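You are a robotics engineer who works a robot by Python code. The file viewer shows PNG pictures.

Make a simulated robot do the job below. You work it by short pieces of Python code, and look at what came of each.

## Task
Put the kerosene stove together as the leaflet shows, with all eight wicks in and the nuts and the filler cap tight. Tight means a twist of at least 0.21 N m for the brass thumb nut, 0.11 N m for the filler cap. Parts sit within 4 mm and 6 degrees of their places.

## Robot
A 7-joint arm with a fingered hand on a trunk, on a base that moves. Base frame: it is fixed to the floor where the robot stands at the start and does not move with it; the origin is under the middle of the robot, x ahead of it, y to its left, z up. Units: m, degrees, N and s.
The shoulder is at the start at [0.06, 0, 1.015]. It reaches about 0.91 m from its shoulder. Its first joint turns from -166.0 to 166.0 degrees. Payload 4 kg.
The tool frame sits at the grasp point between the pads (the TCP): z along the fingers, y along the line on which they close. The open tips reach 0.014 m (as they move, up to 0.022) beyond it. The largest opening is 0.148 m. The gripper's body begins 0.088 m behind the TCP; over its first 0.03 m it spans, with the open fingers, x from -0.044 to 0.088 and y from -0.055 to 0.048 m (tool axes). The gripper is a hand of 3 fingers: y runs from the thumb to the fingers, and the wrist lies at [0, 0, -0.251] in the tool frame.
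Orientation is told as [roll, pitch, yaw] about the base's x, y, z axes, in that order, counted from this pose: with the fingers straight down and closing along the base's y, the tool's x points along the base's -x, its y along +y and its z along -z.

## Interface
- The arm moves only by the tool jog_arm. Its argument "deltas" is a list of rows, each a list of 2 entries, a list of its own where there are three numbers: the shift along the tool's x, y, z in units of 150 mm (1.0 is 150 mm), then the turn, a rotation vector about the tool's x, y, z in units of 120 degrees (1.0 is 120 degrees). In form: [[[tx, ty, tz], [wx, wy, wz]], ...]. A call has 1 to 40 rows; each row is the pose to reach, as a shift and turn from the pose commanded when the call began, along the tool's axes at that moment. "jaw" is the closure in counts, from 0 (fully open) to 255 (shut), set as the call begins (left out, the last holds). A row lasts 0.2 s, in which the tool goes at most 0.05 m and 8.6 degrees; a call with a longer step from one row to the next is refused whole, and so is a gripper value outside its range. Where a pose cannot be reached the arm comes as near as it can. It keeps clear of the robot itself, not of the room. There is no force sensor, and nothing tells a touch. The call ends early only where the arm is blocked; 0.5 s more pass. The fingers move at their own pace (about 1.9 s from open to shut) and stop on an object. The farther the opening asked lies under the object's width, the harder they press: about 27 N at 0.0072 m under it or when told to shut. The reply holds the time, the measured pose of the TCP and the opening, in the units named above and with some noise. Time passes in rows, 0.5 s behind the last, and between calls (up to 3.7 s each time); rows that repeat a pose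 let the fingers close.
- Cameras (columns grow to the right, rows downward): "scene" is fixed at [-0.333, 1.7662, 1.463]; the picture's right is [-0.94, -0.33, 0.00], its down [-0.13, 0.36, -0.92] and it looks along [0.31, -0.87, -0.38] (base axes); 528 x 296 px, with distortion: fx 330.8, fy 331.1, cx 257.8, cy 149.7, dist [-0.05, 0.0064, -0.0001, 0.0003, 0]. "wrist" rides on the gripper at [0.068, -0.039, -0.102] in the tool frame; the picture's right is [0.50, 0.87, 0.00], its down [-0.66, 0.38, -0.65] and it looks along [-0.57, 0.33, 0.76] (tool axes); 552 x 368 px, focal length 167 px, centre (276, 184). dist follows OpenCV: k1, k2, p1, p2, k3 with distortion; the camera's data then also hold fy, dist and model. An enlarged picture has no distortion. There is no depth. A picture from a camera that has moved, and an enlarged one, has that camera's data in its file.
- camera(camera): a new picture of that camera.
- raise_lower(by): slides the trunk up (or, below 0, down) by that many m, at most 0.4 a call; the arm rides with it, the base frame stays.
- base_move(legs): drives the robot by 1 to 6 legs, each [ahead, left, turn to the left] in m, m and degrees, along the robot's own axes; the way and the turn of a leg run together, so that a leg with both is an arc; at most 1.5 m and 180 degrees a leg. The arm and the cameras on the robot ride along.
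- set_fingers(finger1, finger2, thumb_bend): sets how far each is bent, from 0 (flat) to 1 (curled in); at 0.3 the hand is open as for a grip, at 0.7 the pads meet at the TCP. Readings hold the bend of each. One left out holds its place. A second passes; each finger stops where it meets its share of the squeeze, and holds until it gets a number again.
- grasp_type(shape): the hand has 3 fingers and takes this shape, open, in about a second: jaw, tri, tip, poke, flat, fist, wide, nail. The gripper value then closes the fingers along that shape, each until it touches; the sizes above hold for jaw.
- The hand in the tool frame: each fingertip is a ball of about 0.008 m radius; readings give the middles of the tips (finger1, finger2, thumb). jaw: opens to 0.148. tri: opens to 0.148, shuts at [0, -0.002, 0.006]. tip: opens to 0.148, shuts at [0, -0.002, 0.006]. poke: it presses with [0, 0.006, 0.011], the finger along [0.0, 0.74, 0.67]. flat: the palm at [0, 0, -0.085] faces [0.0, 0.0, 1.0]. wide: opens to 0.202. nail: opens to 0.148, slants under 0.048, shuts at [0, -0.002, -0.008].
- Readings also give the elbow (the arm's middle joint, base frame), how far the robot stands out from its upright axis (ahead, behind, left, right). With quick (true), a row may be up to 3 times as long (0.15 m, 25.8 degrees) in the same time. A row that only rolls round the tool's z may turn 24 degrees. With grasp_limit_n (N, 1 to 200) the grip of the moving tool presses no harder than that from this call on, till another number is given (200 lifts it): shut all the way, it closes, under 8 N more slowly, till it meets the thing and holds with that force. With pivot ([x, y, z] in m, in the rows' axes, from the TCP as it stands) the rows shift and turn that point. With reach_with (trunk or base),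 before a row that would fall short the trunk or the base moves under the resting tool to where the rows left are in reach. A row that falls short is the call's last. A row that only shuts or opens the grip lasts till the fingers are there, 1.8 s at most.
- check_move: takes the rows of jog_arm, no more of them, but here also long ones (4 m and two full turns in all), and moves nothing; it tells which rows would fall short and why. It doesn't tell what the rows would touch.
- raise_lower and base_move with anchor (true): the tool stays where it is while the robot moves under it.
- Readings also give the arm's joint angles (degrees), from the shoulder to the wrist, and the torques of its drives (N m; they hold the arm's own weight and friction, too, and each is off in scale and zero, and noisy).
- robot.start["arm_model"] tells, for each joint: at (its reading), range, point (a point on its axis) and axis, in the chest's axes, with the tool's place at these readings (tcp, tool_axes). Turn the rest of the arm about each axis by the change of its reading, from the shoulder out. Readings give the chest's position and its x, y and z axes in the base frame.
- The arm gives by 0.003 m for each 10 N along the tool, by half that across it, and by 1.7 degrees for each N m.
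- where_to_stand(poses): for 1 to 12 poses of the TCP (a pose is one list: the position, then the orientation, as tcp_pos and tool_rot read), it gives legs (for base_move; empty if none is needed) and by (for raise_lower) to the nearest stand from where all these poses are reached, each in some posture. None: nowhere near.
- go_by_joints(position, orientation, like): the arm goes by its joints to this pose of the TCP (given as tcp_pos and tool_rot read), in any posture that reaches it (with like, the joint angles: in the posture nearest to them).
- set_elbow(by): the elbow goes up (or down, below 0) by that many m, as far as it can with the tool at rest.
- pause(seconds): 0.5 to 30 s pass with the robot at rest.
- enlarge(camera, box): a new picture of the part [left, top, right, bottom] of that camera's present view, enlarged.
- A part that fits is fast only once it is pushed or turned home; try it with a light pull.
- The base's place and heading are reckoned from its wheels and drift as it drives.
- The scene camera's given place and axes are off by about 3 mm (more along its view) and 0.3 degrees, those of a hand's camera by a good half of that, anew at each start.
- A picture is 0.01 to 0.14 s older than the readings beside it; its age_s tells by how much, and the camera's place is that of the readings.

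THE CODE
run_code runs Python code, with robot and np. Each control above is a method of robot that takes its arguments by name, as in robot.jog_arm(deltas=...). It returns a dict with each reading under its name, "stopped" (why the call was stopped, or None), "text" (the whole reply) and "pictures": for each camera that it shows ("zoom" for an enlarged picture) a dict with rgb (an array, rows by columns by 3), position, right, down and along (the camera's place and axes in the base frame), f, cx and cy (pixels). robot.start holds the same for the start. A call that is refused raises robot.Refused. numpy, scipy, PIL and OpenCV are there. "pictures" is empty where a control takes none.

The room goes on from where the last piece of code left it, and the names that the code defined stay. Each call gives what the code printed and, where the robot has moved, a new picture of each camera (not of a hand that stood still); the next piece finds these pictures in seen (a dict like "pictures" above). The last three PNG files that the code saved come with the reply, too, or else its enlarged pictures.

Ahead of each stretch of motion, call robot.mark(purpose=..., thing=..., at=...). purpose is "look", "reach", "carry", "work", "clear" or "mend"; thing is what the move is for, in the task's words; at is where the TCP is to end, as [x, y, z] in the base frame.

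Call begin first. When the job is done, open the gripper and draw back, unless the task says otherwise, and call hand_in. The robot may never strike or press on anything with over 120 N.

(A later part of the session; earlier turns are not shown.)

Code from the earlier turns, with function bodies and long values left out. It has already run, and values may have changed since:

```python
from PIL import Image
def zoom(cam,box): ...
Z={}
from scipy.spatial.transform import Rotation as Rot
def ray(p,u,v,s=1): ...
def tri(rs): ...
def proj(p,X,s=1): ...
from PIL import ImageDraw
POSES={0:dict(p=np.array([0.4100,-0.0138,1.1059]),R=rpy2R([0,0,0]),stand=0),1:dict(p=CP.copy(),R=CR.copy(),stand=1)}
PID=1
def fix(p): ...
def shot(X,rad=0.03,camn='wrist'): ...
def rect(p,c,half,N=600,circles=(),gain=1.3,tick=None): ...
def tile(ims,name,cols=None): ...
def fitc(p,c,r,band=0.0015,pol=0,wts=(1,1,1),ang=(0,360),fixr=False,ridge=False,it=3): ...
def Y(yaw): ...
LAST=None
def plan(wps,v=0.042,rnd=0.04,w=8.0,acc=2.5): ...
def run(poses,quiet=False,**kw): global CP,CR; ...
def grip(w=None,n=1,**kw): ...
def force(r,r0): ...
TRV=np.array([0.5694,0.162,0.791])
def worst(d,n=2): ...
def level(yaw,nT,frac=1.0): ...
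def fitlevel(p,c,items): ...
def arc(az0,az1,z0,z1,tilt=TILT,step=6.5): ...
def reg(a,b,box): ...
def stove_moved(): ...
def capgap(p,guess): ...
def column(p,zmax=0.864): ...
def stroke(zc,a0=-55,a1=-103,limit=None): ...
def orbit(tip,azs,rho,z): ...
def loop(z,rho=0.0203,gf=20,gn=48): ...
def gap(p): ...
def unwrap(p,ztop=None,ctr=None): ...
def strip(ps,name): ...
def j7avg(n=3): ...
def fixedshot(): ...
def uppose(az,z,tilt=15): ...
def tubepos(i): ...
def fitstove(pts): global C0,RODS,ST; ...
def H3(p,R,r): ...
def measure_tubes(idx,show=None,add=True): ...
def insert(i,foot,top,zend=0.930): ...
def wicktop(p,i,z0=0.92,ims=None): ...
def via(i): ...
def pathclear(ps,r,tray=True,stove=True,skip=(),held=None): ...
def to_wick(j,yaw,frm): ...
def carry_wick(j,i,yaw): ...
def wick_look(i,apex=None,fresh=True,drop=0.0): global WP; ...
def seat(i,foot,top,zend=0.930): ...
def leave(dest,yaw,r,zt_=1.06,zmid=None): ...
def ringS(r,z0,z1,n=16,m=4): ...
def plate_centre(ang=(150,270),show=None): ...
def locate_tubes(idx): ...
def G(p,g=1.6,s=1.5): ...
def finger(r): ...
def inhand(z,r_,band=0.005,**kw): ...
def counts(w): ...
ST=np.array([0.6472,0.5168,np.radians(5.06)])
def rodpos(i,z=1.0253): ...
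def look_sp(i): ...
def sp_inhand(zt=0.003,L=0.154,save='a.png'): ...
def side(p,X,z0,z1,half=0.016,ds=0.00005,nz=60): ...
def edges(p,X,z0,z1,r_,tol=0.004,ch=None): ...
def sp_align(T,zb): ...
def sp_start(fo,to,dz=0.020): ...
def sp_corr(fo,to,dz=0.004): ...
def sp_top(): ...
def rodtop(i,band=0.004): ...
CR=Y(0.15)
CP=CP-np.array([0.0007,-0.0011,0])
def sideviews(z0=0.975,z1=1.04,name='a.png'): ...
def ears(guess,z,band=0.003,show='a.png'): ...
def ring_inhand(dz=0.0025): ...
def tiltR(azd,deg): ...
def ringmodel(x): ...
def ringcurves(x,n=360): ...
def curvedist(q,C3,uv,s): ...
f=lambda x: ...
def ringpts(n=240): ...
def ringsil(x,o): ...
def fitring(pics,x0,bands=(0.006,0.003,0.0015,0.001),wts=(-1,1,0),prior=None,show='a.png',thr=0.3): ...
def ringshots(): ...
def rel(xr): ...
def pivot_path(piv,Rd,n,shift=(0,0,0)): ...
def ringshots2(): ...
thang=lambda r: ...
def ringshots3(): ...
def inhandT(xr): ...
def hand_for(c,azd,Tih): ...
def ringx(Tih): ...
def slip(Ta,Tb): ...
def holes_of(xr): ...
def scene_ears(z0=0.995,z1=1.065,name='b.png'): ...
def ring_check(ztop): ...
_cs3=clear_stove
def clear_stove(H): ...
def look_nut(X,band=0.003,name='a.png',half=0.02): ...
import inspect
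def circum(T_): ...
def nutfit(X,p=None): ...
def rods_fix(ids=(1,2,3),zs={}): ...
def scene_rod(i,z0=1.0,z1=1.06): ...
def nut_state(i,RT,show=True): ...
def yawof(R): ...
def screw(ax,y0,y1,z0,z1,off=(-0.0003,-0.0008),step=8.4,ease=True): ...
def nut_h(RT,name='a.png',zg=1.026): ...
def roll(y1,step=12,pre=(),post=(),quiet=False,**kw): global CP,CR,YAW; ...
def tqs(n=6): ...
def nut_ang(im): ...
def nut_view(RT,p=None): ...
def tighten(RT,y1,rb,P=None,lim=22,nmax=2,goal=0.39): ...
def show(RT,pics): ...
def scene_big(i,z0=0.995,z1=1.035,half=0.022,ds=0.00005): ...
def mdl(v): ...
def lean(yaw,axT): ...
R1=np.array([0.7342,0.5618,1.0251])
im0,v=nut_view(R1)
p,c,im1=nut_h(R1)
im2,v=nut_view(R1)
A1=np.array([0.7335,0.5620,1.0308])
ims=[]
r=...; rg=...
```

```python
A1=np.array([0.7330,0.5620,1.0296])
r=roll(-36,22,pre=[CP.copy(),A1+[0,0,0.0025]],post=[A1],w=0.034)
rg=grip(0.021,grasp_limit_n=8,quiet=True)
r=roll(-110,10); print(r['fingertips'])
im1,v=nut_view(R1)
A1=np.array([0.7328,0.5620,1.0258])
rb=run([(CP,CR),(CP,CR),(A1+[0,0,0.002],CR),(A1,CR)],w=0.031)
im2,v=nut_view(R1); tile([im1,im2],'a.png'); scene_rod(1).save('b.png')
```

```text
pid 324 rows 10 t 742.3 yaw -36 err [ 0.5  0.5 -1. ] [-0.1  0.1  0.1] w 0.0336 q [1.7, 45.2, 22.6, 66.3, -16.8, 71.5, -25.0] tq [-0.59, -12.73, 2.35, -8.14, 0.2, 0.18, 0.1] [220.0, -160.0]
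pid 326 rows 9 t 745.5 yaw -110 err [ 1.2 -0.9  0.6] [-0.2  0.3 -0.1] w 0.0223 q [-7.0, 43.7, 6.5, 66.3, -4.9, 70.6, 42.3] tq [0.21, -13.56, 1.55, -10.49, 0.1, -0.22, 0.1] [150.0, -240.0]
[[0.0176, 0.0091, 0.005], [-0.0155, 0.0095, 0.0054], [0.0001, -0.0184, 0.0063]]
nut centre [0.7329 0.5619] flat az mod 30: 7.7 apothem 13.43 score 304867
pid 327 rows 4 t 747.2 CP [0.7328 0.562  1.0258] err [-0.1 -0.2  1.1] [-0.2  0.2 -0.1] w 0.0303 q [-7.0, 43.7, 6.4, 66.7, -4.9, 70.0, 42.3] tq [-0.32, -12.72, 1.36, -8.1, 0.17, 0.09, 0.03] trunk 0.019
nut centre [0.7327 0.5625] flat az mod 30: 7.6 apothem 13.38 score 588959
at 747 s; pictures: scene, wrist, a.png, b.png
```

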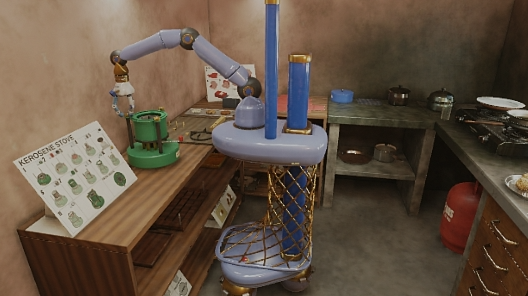

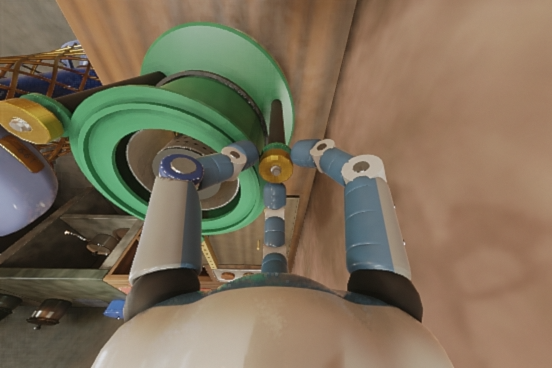

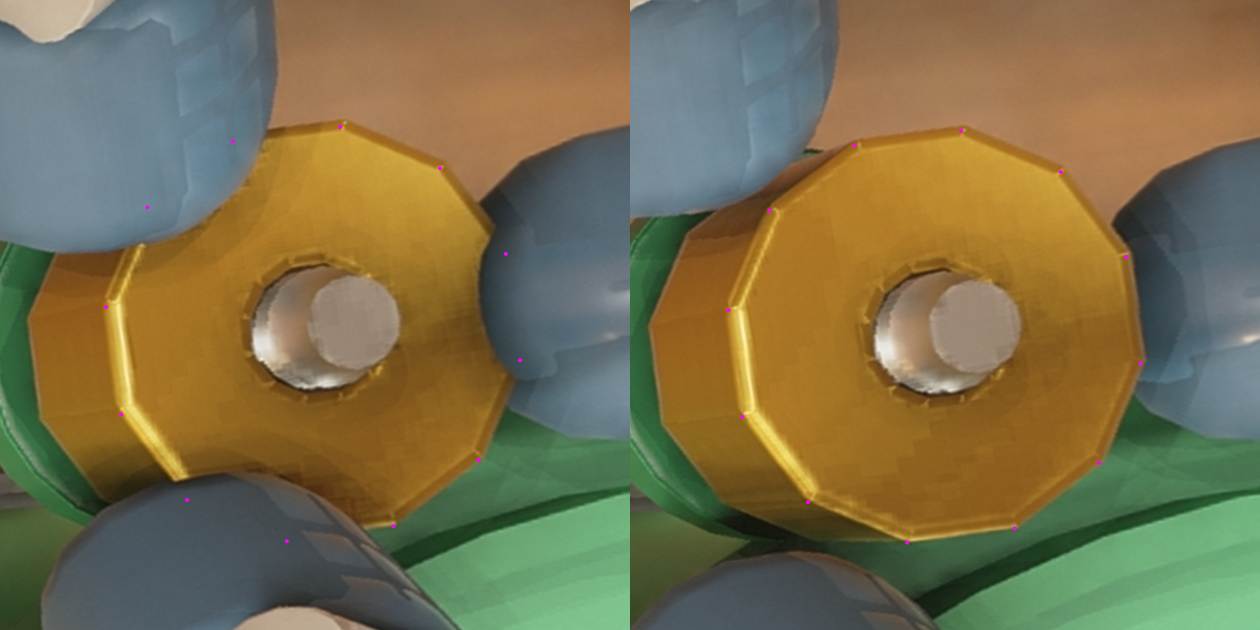

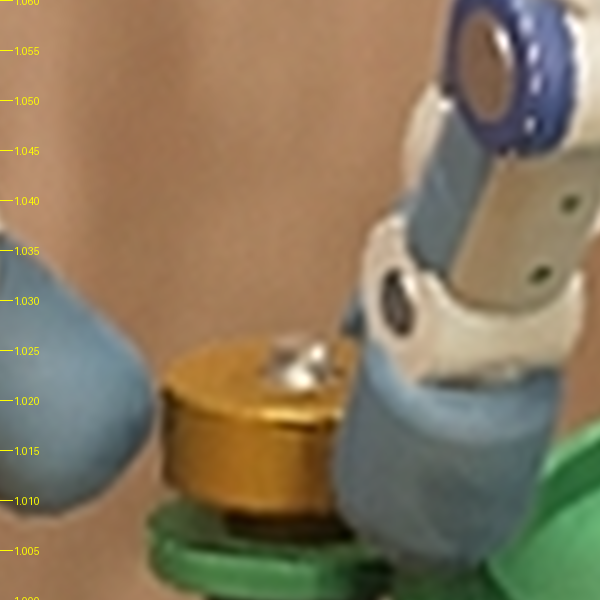

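```python
A1=np.array([0.7328,0.5622,1.0252]); allp=[]
log,pics=tighten(R1,-137,rb,P=A1,nmax=1)
rb=roll(-110,14,pre=[CP.copy(),CP.copy()],w=0.031); pics.append(shot(R1,0.018)); allp+=pics
log,pics=tighten(R1,-138,rb,P=A1,nmax=3)
rr=grip(0.031,n=2,quiet=True); pics.append(shot(R1,0.018)); allp+=pics; show(R1,allp)
```

```text
grip [-1.3 -0.4 -1. ] [[0.0169, 0.0086, 0.0046], [-0.0154, 0.0095, 0.0048], [0.0005, -0.0172, 0.0048]]
749.8 j7 0.14 F [-0.   0.6 -2.8] [[0.0174, 0.0059, 0.0057], [-0.0133, 0.0117, 0.0047], [0.0004, -0.0172, 0.0045]] [0.7324, 0.5622, 1.0243]
750.3 j7 0.23 F [ 1.4  1.9 -2.4] [[0.016, 0.0069, 0.0042], [-0.0156, 0.0109, 0.0052], [0.0004, -0.0172, 0.0045]] [0.7328, 0.5627, 1.0244]
pid 331 rows 5 t 752.3 yaw -110 err [ 0.4 -1.2 -0.5] [-0.4  0.1  0.3] w 0.0306 q [-6.4, 44.1, 7.9, 66.3, -6.0, 70.3, 42.9] tq [0.09, -12.64, 1.43, -8.89, 0.17, 0.14, 0.08] [150.0, -240.0]
grip [-0.4 -0.9 -0.2] [[0.0155, 0.009, 0.0053], [-0.0167, 0.0101, 0.0049], [0.0001, -0.0168, 0.0051]]
754.9 j7 0.24 F [-2.5 -1.5 -2.4] [[0.0181, 0.0068, 0.005], [-0.0135, 0.0103, 0.0052], [0.0001, -0.0168, 0.0051]] [0.7325, 0.562, 1.0257]
755.4 j7 0.27 F [-2.2 -1.  -2.6] [[0.0174, 0.0082, 0.0044], [-0.016, 0.0091, 0.0053], [0.0001, -0.0168, 0.0051]] [0.7327, 0.5624, 1.0258]
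755.9 j7 0.3 F [-2.1 -0.7 -1.5] [[0.0174, 0.0089, 0.0049], [-0.016, 0.008, 0.0043], [0.0001, -0.0168, 0.0051]] [0.7321, 0.5622, 1.0244]
756.5 j7 0.28 F [-2.2 -0.8 -1.9] [[0.0174, 0.0089, 0.0049], [-0.016, 0.008, 0.0043], [0.0001, -0.0168, 0.0051]] [0.732, 0.5622, 1.0244]
nut centre [0.7326 0.561 ] flat az mod 30: 27.9 apothem 13.38 score 397851
nut centre [0.7322 0.5606] flat az mod 30: 24.3 apothem 13.34 score 411567
nut centre [0.7328 0.5612] flat az mod 30: 23.1 apothem 13.46 score 564345
nut centre [0.7333 0.5616] flat az mod 30: 8.2 apothem 13.36 score 441521
nut centre [0.7331 0.5613] flat az mod 30: 5.6 apothem 13.36 score 407301
nut centre [0.7331 0.5611] flat az mod 30: 5.0 apothem 13.35 score 393196
nut centre [0.7331 0.5611] flat az mod 30: 5.0 apothem 13.35 score 393798
nut centre [0.7324 0.5619] flat az mod 30: 6.0 apothem 13.37 score 609891
at 758 s; pictures: scene, wrist, a.png
```

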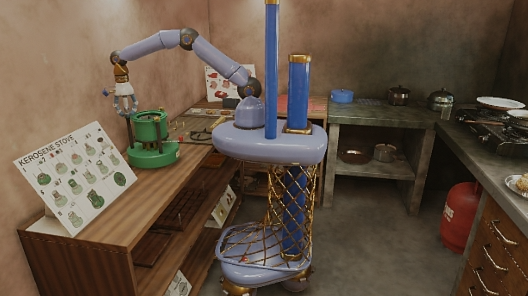

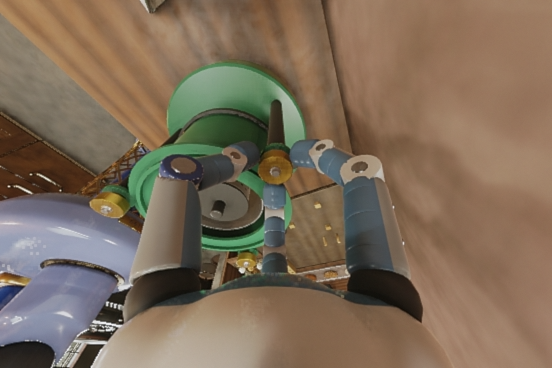

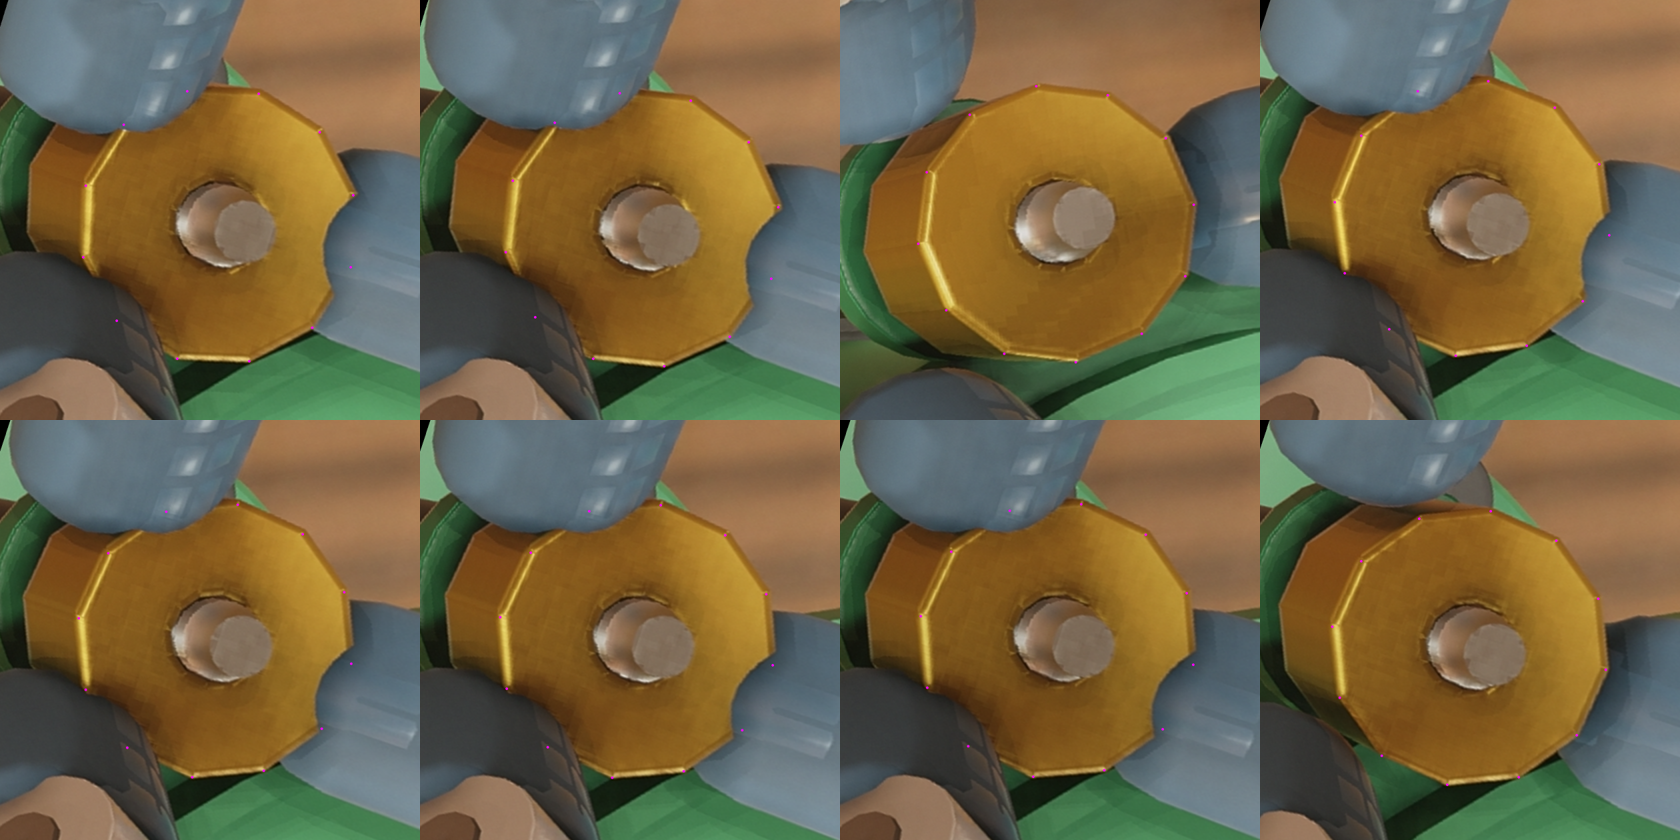

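```python
rb=roll(-109,14)
log,pics=tighten(R1,-138,rb,P=A1,nmax=4)
rr=grip(0.031,n=2,quiet=True); pics.append(shot(R1,0.018)); show(R1,pics)
```

```text
pid 338 rows 4 t 759.1 yaw -109 err [ 1.2 -0.6 -0.3] [-0.3 -0.1  0.3] w 0.0311 q [-6.5, 43.8, 7.5, 66.9, -5.8, 69.7, 41.5] tq [0.48, -13.2, 1.77, -8.08, 0.13, 0.04, 0.1] [150.0, -240.0]
grip [ 0.7  0.2 -1.2] [[0.0158, 0.008, 0.0047], [-0.016, 0.0092, 0.0054], [-0.0001, -0.0176, 0.0056]]
762.5 j7 0.39 F [ 2.9  1.9 -4.9] [[0.0167, 0.008, 0.0051], [-0.0153, 0.0107, 0.0049], [0.0002, -0.018, 0.0036]] [0.7338, 0.5623, 1.0241]
763.0 j7 0.32 F [ 3.8  2.6 -5. ] [[0.0162, 0.0094, 0.0052], [-0.0156, 0.0101, 0.0051], [0.0002, -0.018, 0.0036]] [0.735, 0.5633, 1.024]
763.5 j7 0.11 F [-1.1 -1.4 -4.5] [[-0.0081, 0.0138, -0.0049], [-0.015, 0.0068, 0.0046], [0.0005, -0.0179, 0.0053]] [0.734, 0.5598, 1.0249]
!! clock: 765.2
tcp_pos: [0.731, 0.5609, 1.0331]
tool_rot: [0.2, 0.1, -138.0]
width: 0.031
shape: jaw
bend: [0.65, 0.62, 0.62]
fingertips: [[0.0138, 0.0115, 0.003], [-0.0198, 0.0112, 0.0051], [-0.0006, -0.0227, 0.0055]]
joint angles: [-10.0, 43.0, 1.1, 66.7, -1.0, 70.2, 68.0]
joint torques: [-1.74, -7.11, 1.82, -3.73, 0.59, -0.48, 0.05]
elbow: [0.4322, 0.4534, 1.3584]
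joints allow a turn about the tool's z of: [120.0, -270.0]
trunk travel left (down, up): [-0.571, 0.019]
robot x, y, heading: [0.1334, 0.3651, 8.8]
stands out: [0.686, 0.328, 0.335, 0.299]
chest position: [0.131, 0.3605, 1.1362]
chest axes: [[0.988, 0.1545, 0.0013], [-0.1545, 0.988, 0.0004], [-0.0012, -0.0006, 1.0]]
Traceback (most recent call last):
  File "code247", line 3, in <module>
    rr=grip(0.031,n=2,quiet=True); pics.append(shot(R1,0.018)); show(R1,pics)
  File "code16", line 57, in grip
    return run([(CP,CR)]*n,**kw)
  File "code16", line 49, in run
    print('!!',r['text']); raise RuntimeError('stopped or off: %s %s'%(r['stopped'],err))
                           ^^^^^^^^^^^^^^^^^^^^^^^^^^^^^^^^^^^^^^^^^^^^^^^^^^^^^^^^^^^^^^
RuntimeError: stopped or off: None [-0.0018 -0.0013  0.0079]
at 765 s; pictures: scene, wrist, 1235_zoom.png, 1237_zoom.png, 1239_zoom.png
```

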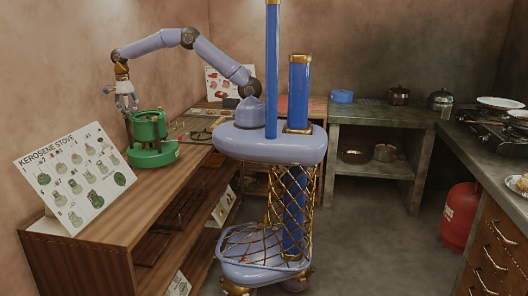

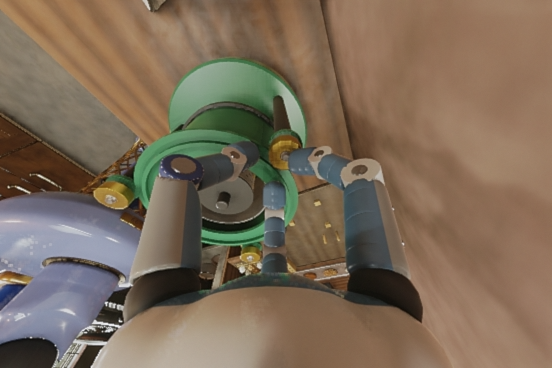

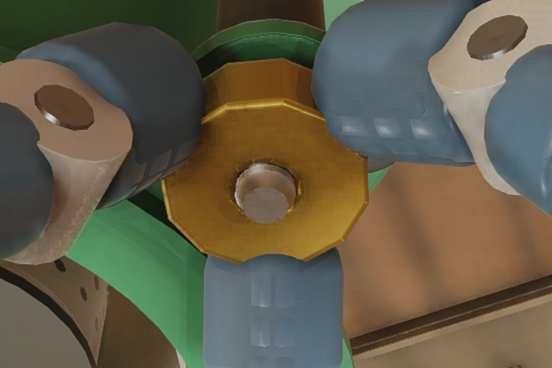

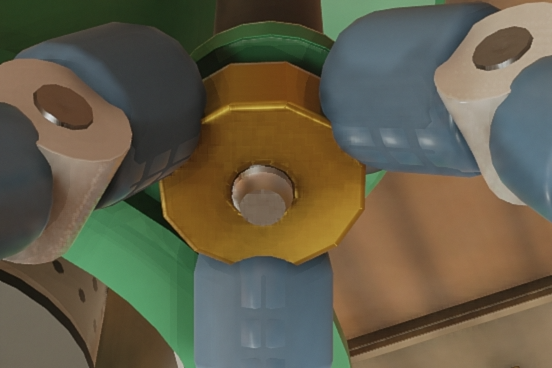

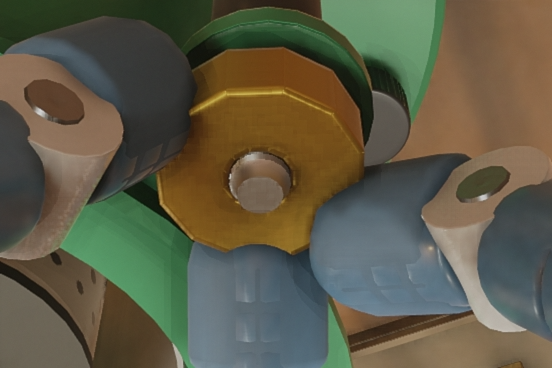

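```python
print(np.round(force(LAST,rb),1))
s1=zoom('scene',[100,80,220,185]); s2=shot(rodpos(1),0.03,'scene'); w1=zoom('wrist',[200,100,380,220])
tile([Image.fromarray(s1['rgb']).resize((1056,592)) if s1['rgb'].shape[1]==528 else Image.fromarray(s1['rgb']),Image.fromarray(s2['rgb']).resize((1056,592))],'a.png',cols=1)
Image.fromarray(w1['rgb']).resize((1104,736)).save('b.png')
show(R1,pics); Image.open('a.png').save('c.png')
Image.fromarray(s1['rgb']).resize((s1['rgb'].shape[1]*2,s1['rgb'].shape[0]*2)).save('a.png')
Image.fromarray(s2['rgb']).resize((1056,592)).save('d.png')
```

```text
[-1.1 -2.6 13.1]
nut centre [0.732  0.5607] flat az mod 30: 17.7 apothem 13.36 score 416748
nut centre [0.7315 0.5604] flat az mod 30: 14.5 apothem 13.35 score 423322
nut centre [0.7319 0.5625] flat az mod 30: 14.1 apothem 13.38 score 342225
at 766 s; pictures: c.png, a.png, d.png
```

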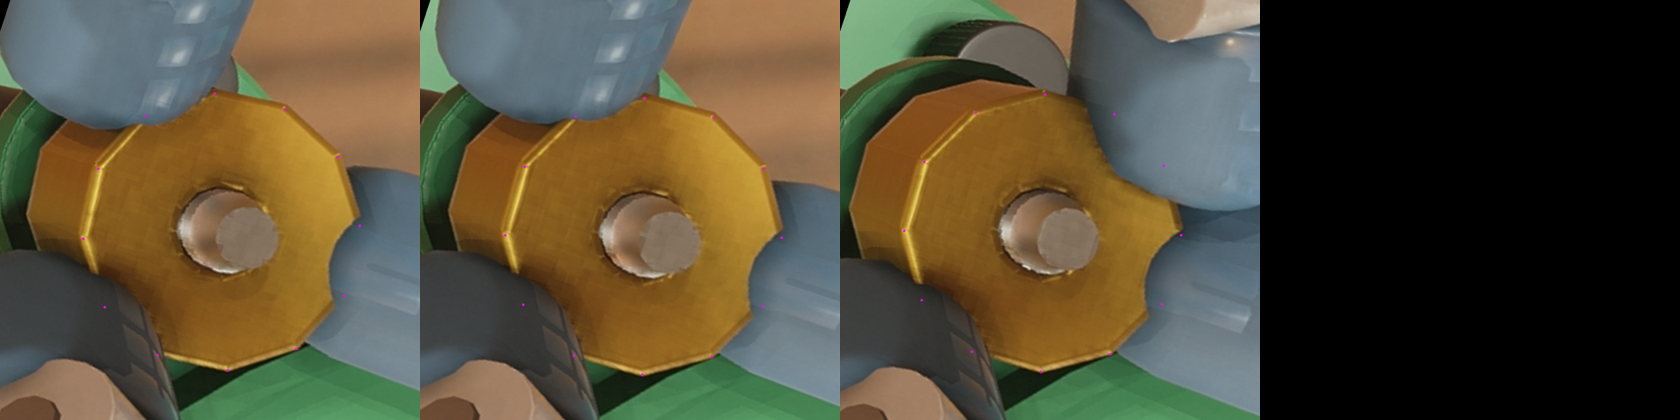

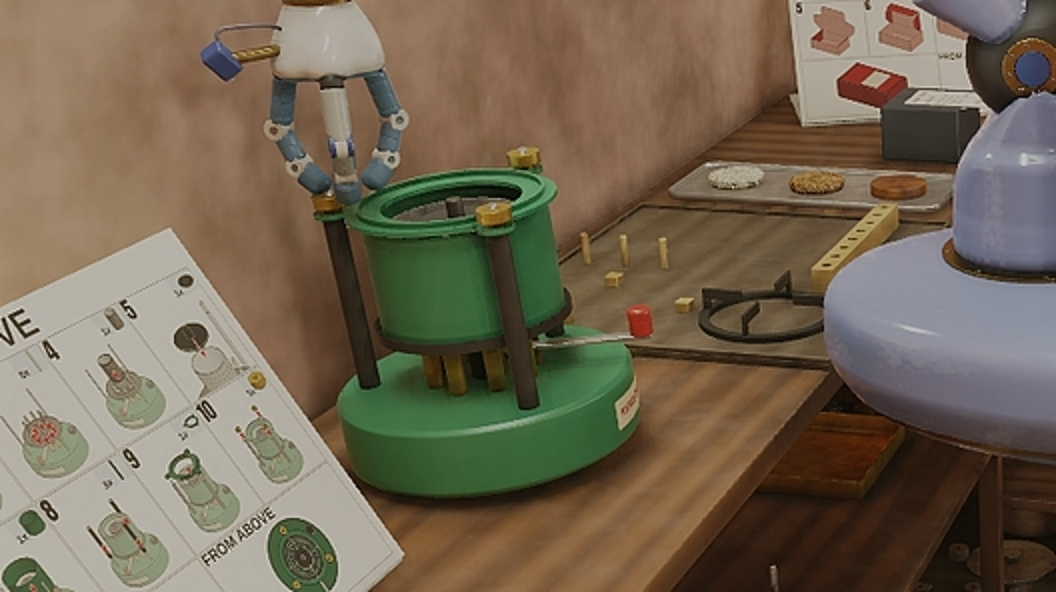

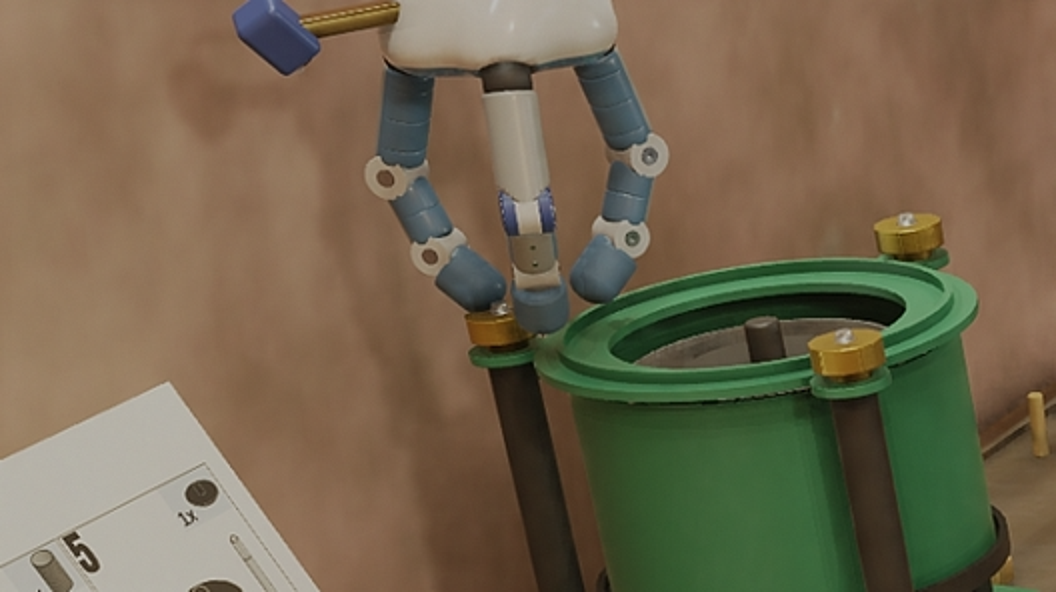

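```python
POSES[PID]['pe']=np.array(LAST['tcp_pos'])
ims=[];PW={};PS={}
for i in (1,2,3):
    X=rodpos(i)+[0.012,0.008,0]
    PS[i]=shot(X,0.03,'scene'); PW[i]=shot(X,0.03)
    for p in (PS[i],PW[i]):
        im=Image.fromarray(np.clip(p['rgb']*1.4,0,255).astype(np.uint8)); d=ImageDraw.Draw(im); u=proj(fix(p),rodpos(i)[None])[0]; d.ellipse([u[0]-3,u[1]-3,u[0]+3,u[1]+3],outline=(255,0,255)); ims.append(im)
W=Image.new('RGB',(1656,736))
for k,im in enumerate(ims): W.paste(im,(552*(k//2),368*(k%2)))
W.save('a.png'); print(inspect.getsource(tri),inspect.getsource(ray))
```

```text
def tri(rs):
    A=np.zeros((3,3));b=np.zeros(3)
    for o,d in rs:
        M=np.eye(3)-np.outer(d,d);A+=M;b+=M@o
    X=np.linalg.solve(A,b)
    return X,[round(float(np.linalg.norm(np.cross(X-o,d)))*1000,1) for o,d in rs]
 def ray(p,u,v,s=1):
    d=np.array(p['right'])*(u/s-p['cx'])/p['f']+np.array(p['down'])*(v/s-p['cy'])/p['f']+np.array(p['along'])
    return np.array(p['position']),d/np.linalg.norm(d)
at 766 s; pictures: a.png
```

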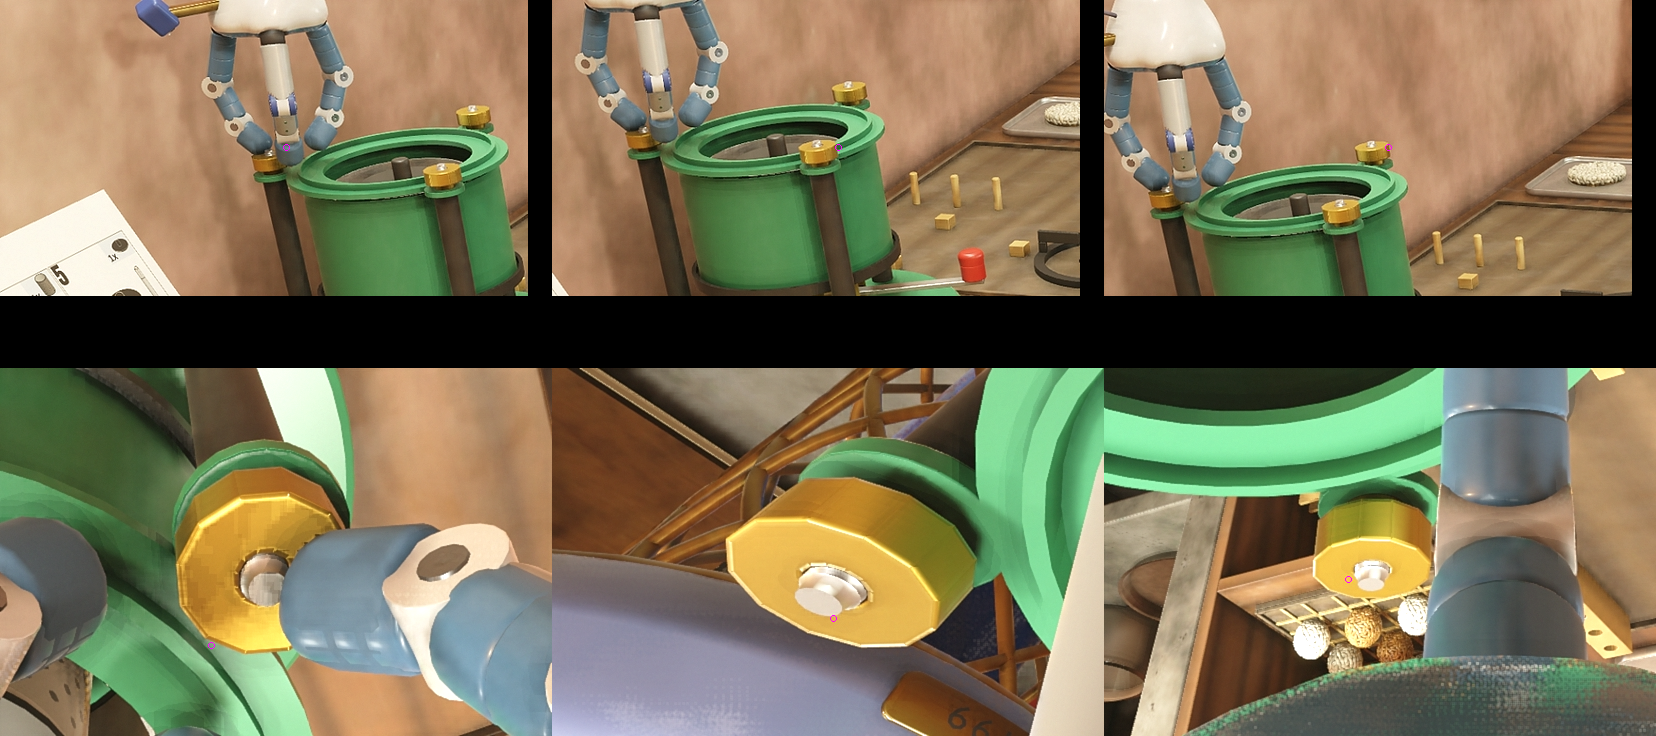

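```python
uvS={1:(265,154),2:(818-552,143.5),3:(1372-1104,142.5)}; uvW={1:(268,588-368),2:(818-552,601-368),3:(1370-1104,582-368)}
Tn={}
for i in (1,2,3):
    X,e=tri([ray(fix(PS[i]),*uvS[i]),ray(fix(PW[i]),*uvW[i])]); Tn[i]=X; print(i,X,np.round((X-rodpos(i))*1e3,1),e)
A_=np.array([rodpos(i) for i in (1,2,3)]); B_=np.array([Tn[i] for i in (1,2,3)])
Rr,_=Rot.align_vectors(B_-B_.mean(0),A_-A_.mean(0)); print(np.degrees(Rr.as_rotvec()))
base=np.array([ST[0],ST[1],0.784]); print('base centre moved',(Rr.apply(base-A_.mean(0))+B_.mean(0)-base)*1e3)
print(LAST['fingertips'],CP)
```

```text
1 [0.7466 0.5701 1.0225] [12.1  7.8 -2.8] [2.4, 2.4]
2 [0.5758 0.5773 1.0303] [11.6  7.7  5. ] [1.0, 1.0]
3 [0.6528 0.4267 1.0308] [9.8 8.2 5.5] [0.0, 0.0]
[-1.5852  2.6505 -0.3857]
base centre moved [0.0018 1.2652 2.931 ]
[[0.0138, 0.0115, 0.003], [-0.0198, 0.0112, 0.0051], [-0.0006, -0.0227, 0.0055]] [0.7328 0.5622 1.0252]
at 766 s; pictures: none, as the robot has not moved
```

```python
P=CP.copy(); d=np.array([-0.0115,-0.0078,0])
robot.mark(purpose='mend',thing='stove',at=(P+d+[0,0,0.028]).tolist())
ps=[(P+d*t+[0,0,0.004*t],CR) for t in np.linspace(0,1,10)[1:]]+[(P+d+[0,0,z],CR) for z in (0.006,0.008,0.010,0.012,0.015,0.02,0.026,0.028)]
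r=run(ps); print(r['fingertips'])
cs={}; ims=[]
for i in (1,2,3):
    X=rodpos(i); p=shot(X,0.012); c_,rr,e,n=fitc(p,X,0.003,band=0.003,pol=-1,fixr=True,wts=(0,0,1)); c_,rr,e,n=fitc(p,c_,0.003,band=0.0007,pol=-1,wts=(0,0,1)); print(i,(c_-X)*1e3,rr,n); cs[i]=c_
    ims.append(rect(p,X,0.016,N=500,circles=[(*c_[:2],rr)],gain=1.0,tick=0.001))
tile(ims,'a.png'); s1=zoom('scene',[100,80,220,185]); Image.fromarray(s1['rgb']).resize((1056,592)).save('b.png')
```

```text
pid 344 rows 17 t 770.3 CP [0.7213 0.5544 1.0532] err [-0.8  0.2  0.4] [0.  0.3 0.1] w 0.0311 q [-9.7, 39.6, 1.1, 68.9, -0.7, 71.7, 67.5] tq [-0.3, -12.18, 1.21, -8.36, 0.21, 0.06, 0.07] trunk 0.019
[[0.0209, 0.0103, 0.0053], [-0.0198, 0.0112, 0.0051], [-0.0006, -0.0227, 0.0055]]
1 [0.3759 0.2546 0.    ] 0.0033891153879613434 48
2 [1.6672 1.8607 0.    ] 0.002998167570115958 104
3 [-1.0467  0.9506  0.    ] 0.002975013839976908 102
at 770 s; pictures: scene, wrist, a.png, b.png
```

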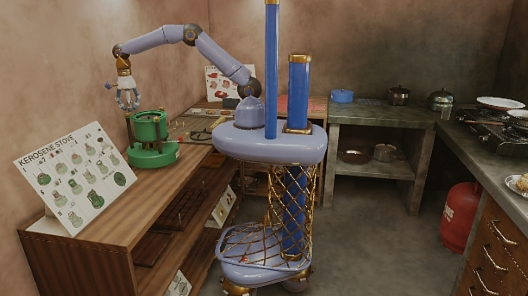

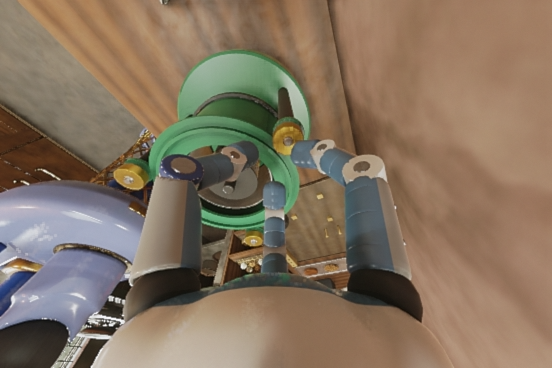

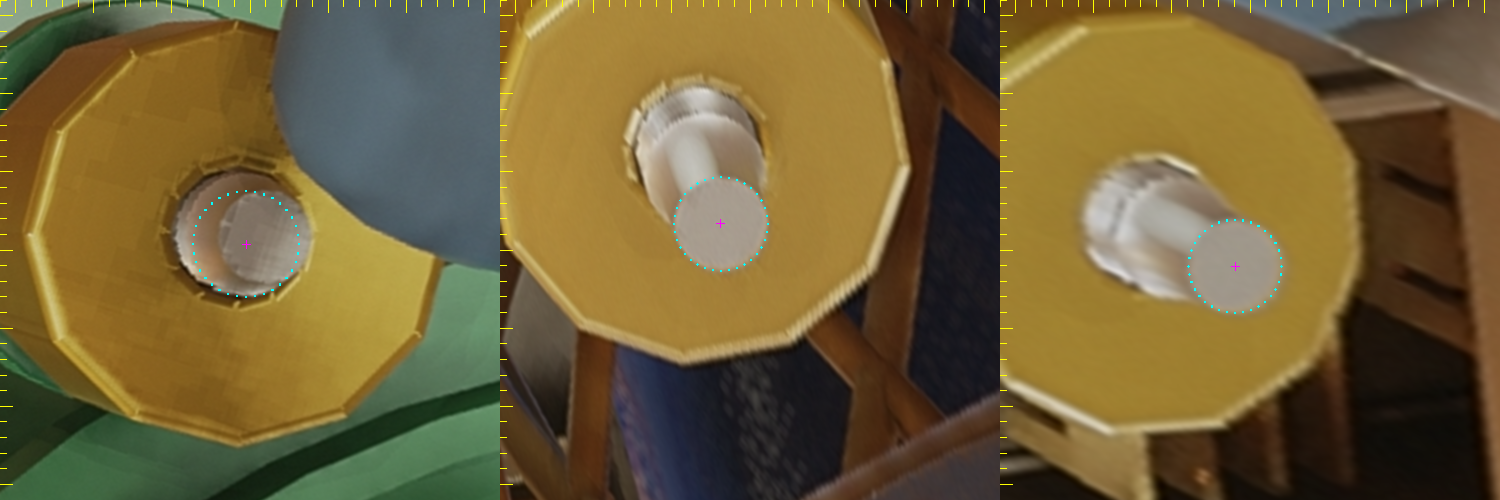

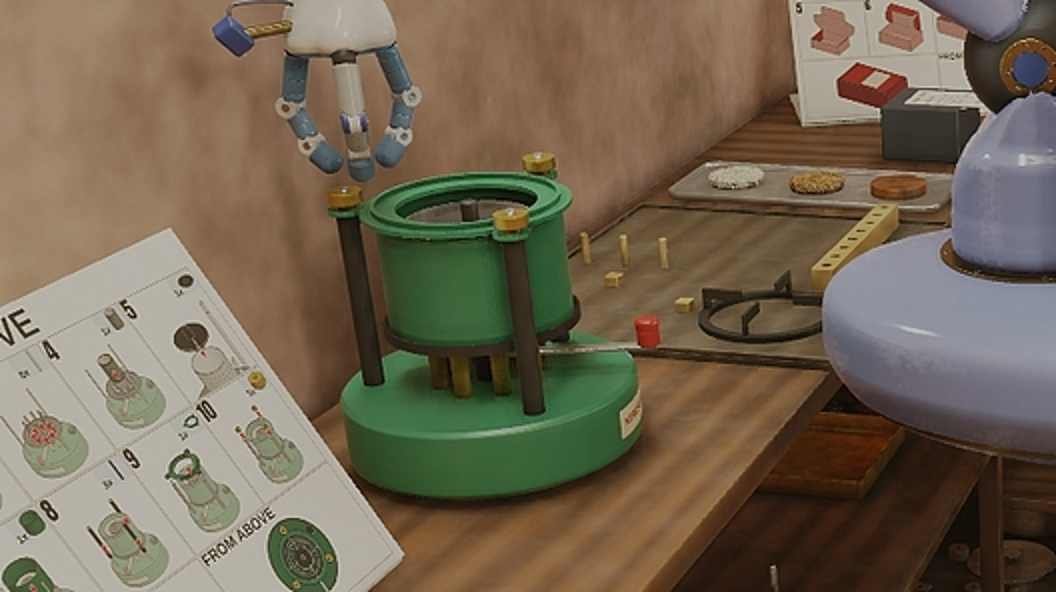

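```python
im,v=nut_view(np.array([0.7350,0.5615,1.0253]))
for i in (2,3): nut_at(np.array([*cs[i][:2],1.022]))
im.save('a.png')
print(TRV,[k for k in Z.keys()])
pt=shot(np.array([TRV[0],TRV[1],0.80]),0.085,'scene'); Image.fromarray(np.clip(pt['rgb']*1.4,0,255).astype(np.uint8)).resize((1056,592)).save('b.png')
Image.fromarray(np.clip(Z['trivh']['rgb']*1.5,0,255).astype(np.uint8)).resize((1104,736)).save('c.png')
```

```text
nut centre [0.735  0.5616] flat az mod 30: 15.3 apothem 13.26 score 514622
nut centre [0.5661 0.5715] flat az mod 30: 10.6 apothem 13.56 score 651320
  scaled [0.5669 0.5718 1.0226]
nut centre [0.6421 0.4199] flat az mod 30: 3.9 apothem 13.74 score 524626
  scaled [0.6438 0.4235 1.0243]
[0.5694 0.162  0.791 ] ['a', 'b', 'c', 'a2', 'b2', 'c2', 'w0a', 'w0b', 'w0c', 'a3', 'b3', 'c3', 'd', 'w0d', 'w0e', 'w0f', 'w1a', 'w1b', 'w1c', 'w1p', 'sp', 'w1n', 'w1pin', 'h2', 'k2', 'w2a', 'w2b', 'k3', 'k4', 'p5', 'p5b', 's5', 'k5', 'cap1', 'cap2', 'cap3', 't14_0', 't14_1', 't14_3', 't14_4', 't14_5', 't14_6', 'cap4', 'rod1_17', 'rod2_17', 'st76', 'wk1', 'plate114', 'lf', 'r3_114', 'r1_114', 'r2_120', 'r3_120', 'ring123', 'd126', 'drum129', 'sp129', 'sdrum', 'drumh', 'sph0', 'sph1', 'sph2', 'nutC136', 'ear136', 'r3_139', 'r1_142', 'r2_142', 'r3_142', 'srods', 'ring146', 'lf146', 'ringA', 'ringB', 'trivh', 'nutA_h', 'n3_1', 'n3_2', 'nutBA', 'nutA1', 'nutA2', 'nutA3']
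at 770 s; pictures: a.png, b.png, c.png
```

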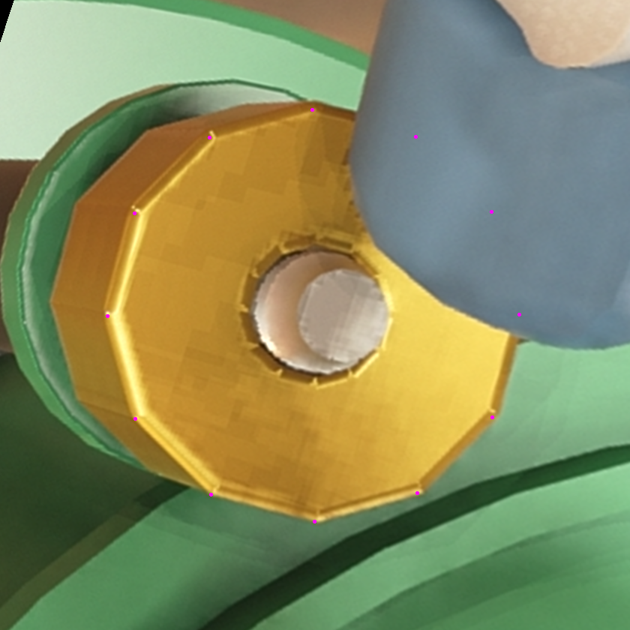

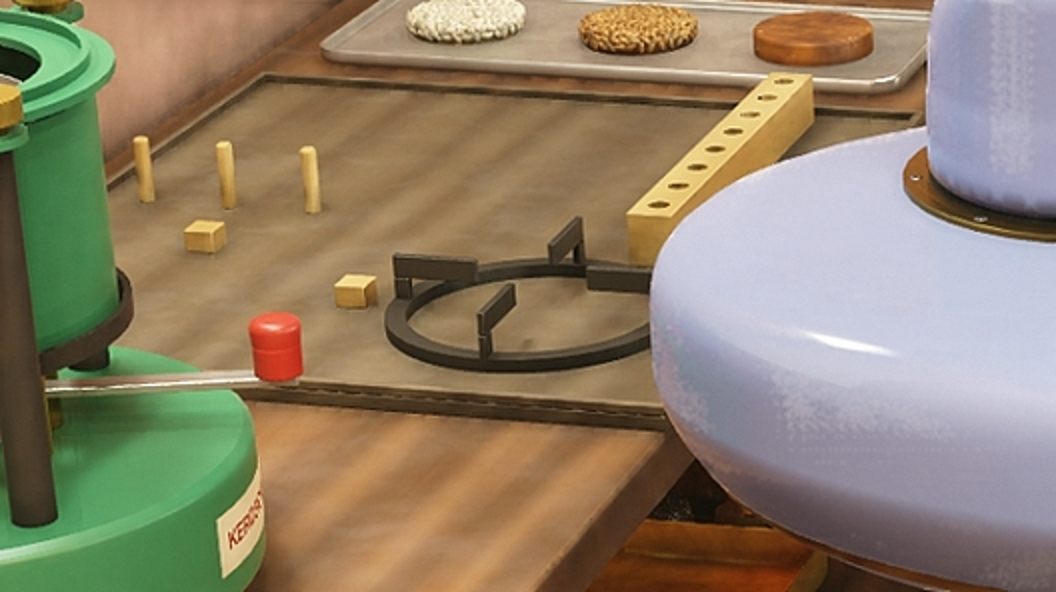

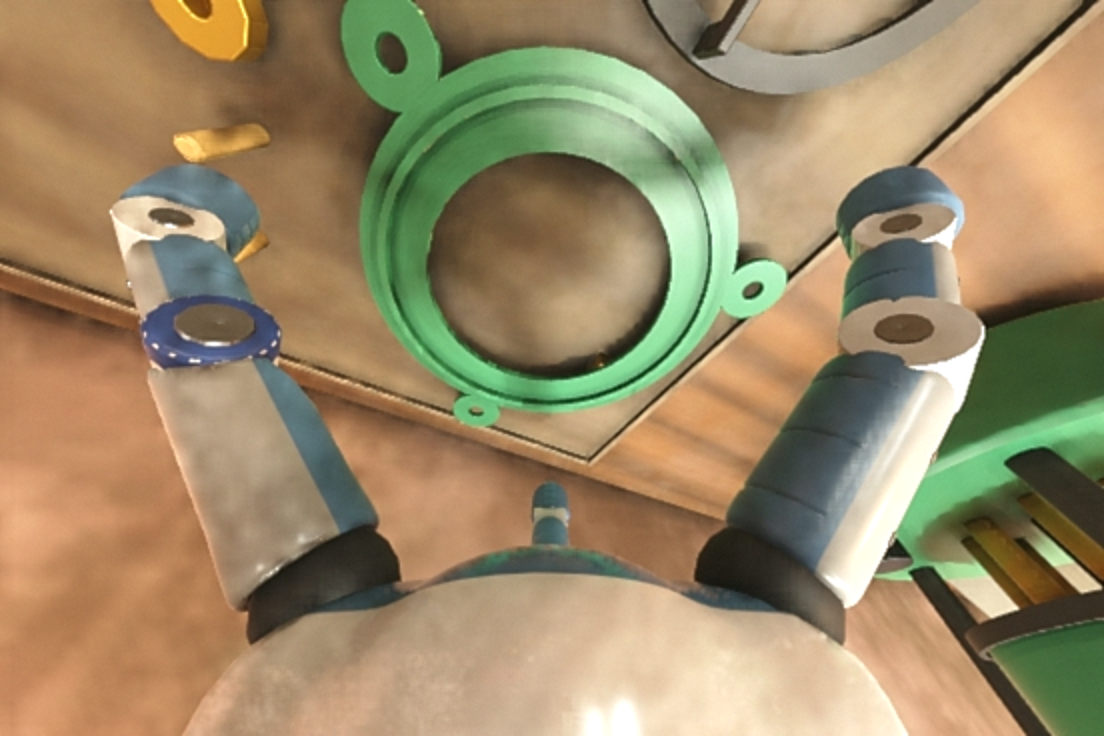

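```python
Cn=np.array([0.6475,0.5175,1.0]); p=shot(Cn,0.085)
p_in=shot(Cn-[0,0,0.01],0.062)
c1,r1_,e,n=fitc(p,[0.6475,0.5175,1.0077],0.0577,band=0.002,pol=1,wts=(0,1,0)); print('opening',c1,r1_,e,n)
c2,r2_,e,n=fitc(p_in,[0.6478,0.5168,0.9938],0.0532,band=0.003,pol=1,ridge=True); print('outer sleeve',c2,r2_,e,n)
c3,r3_,e,n=fitc(p,[0.6475,0.5175,1.0077],0.086,band=0.002,pol=-1,wts=(-0.5,1,0)); print('ring',c3,r3_,e,n)
Image.fromarray(np.clip(p_in['rgb']*1.3,0,255).astype(np.uint8)).resize((1104,736)).save('a.png')
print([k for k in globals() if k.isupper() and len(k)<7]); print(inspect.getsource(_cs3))
```

```text
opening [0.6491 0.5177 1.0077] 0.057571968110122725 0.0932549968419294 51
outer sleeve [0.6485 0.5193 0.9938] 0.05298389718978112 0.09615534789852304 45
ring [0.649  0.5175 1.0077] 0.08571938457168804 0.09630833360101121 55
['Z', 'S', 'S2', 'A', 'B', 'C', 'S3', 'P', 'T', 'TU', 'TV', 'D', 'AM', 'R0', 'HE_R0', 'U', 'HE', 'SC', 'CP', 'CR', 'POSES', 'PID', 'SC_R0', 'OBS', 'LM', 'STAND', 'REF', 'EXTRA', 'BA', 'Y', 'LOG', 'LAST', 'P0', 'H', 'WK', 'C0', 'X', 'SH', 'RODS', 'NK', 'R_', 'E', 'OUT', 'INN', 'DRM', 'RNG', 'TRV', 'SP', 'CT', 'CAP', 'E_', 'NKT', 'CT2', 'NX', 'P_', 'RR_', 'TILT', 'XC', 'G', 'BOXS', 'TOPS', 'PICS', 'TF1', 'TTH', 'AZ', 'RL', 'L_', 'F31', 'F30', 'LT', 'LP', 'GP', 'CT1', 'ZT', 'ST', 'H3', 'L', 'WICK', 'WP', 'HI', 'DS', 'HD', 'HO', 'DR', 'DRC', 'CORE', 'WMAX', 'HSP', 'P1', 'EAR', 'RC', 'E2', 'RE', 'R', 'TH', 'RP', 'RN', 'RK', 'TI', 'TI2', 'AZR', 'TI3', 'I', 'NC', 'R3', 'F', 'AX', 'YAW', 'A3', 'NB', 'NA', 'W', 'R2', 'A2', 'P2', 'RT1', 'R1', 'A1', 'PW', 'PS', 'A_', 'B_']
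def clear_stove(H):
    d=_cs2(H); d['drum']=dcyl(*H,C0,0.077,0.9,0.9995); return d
at 770 s; pictures: a.png
```

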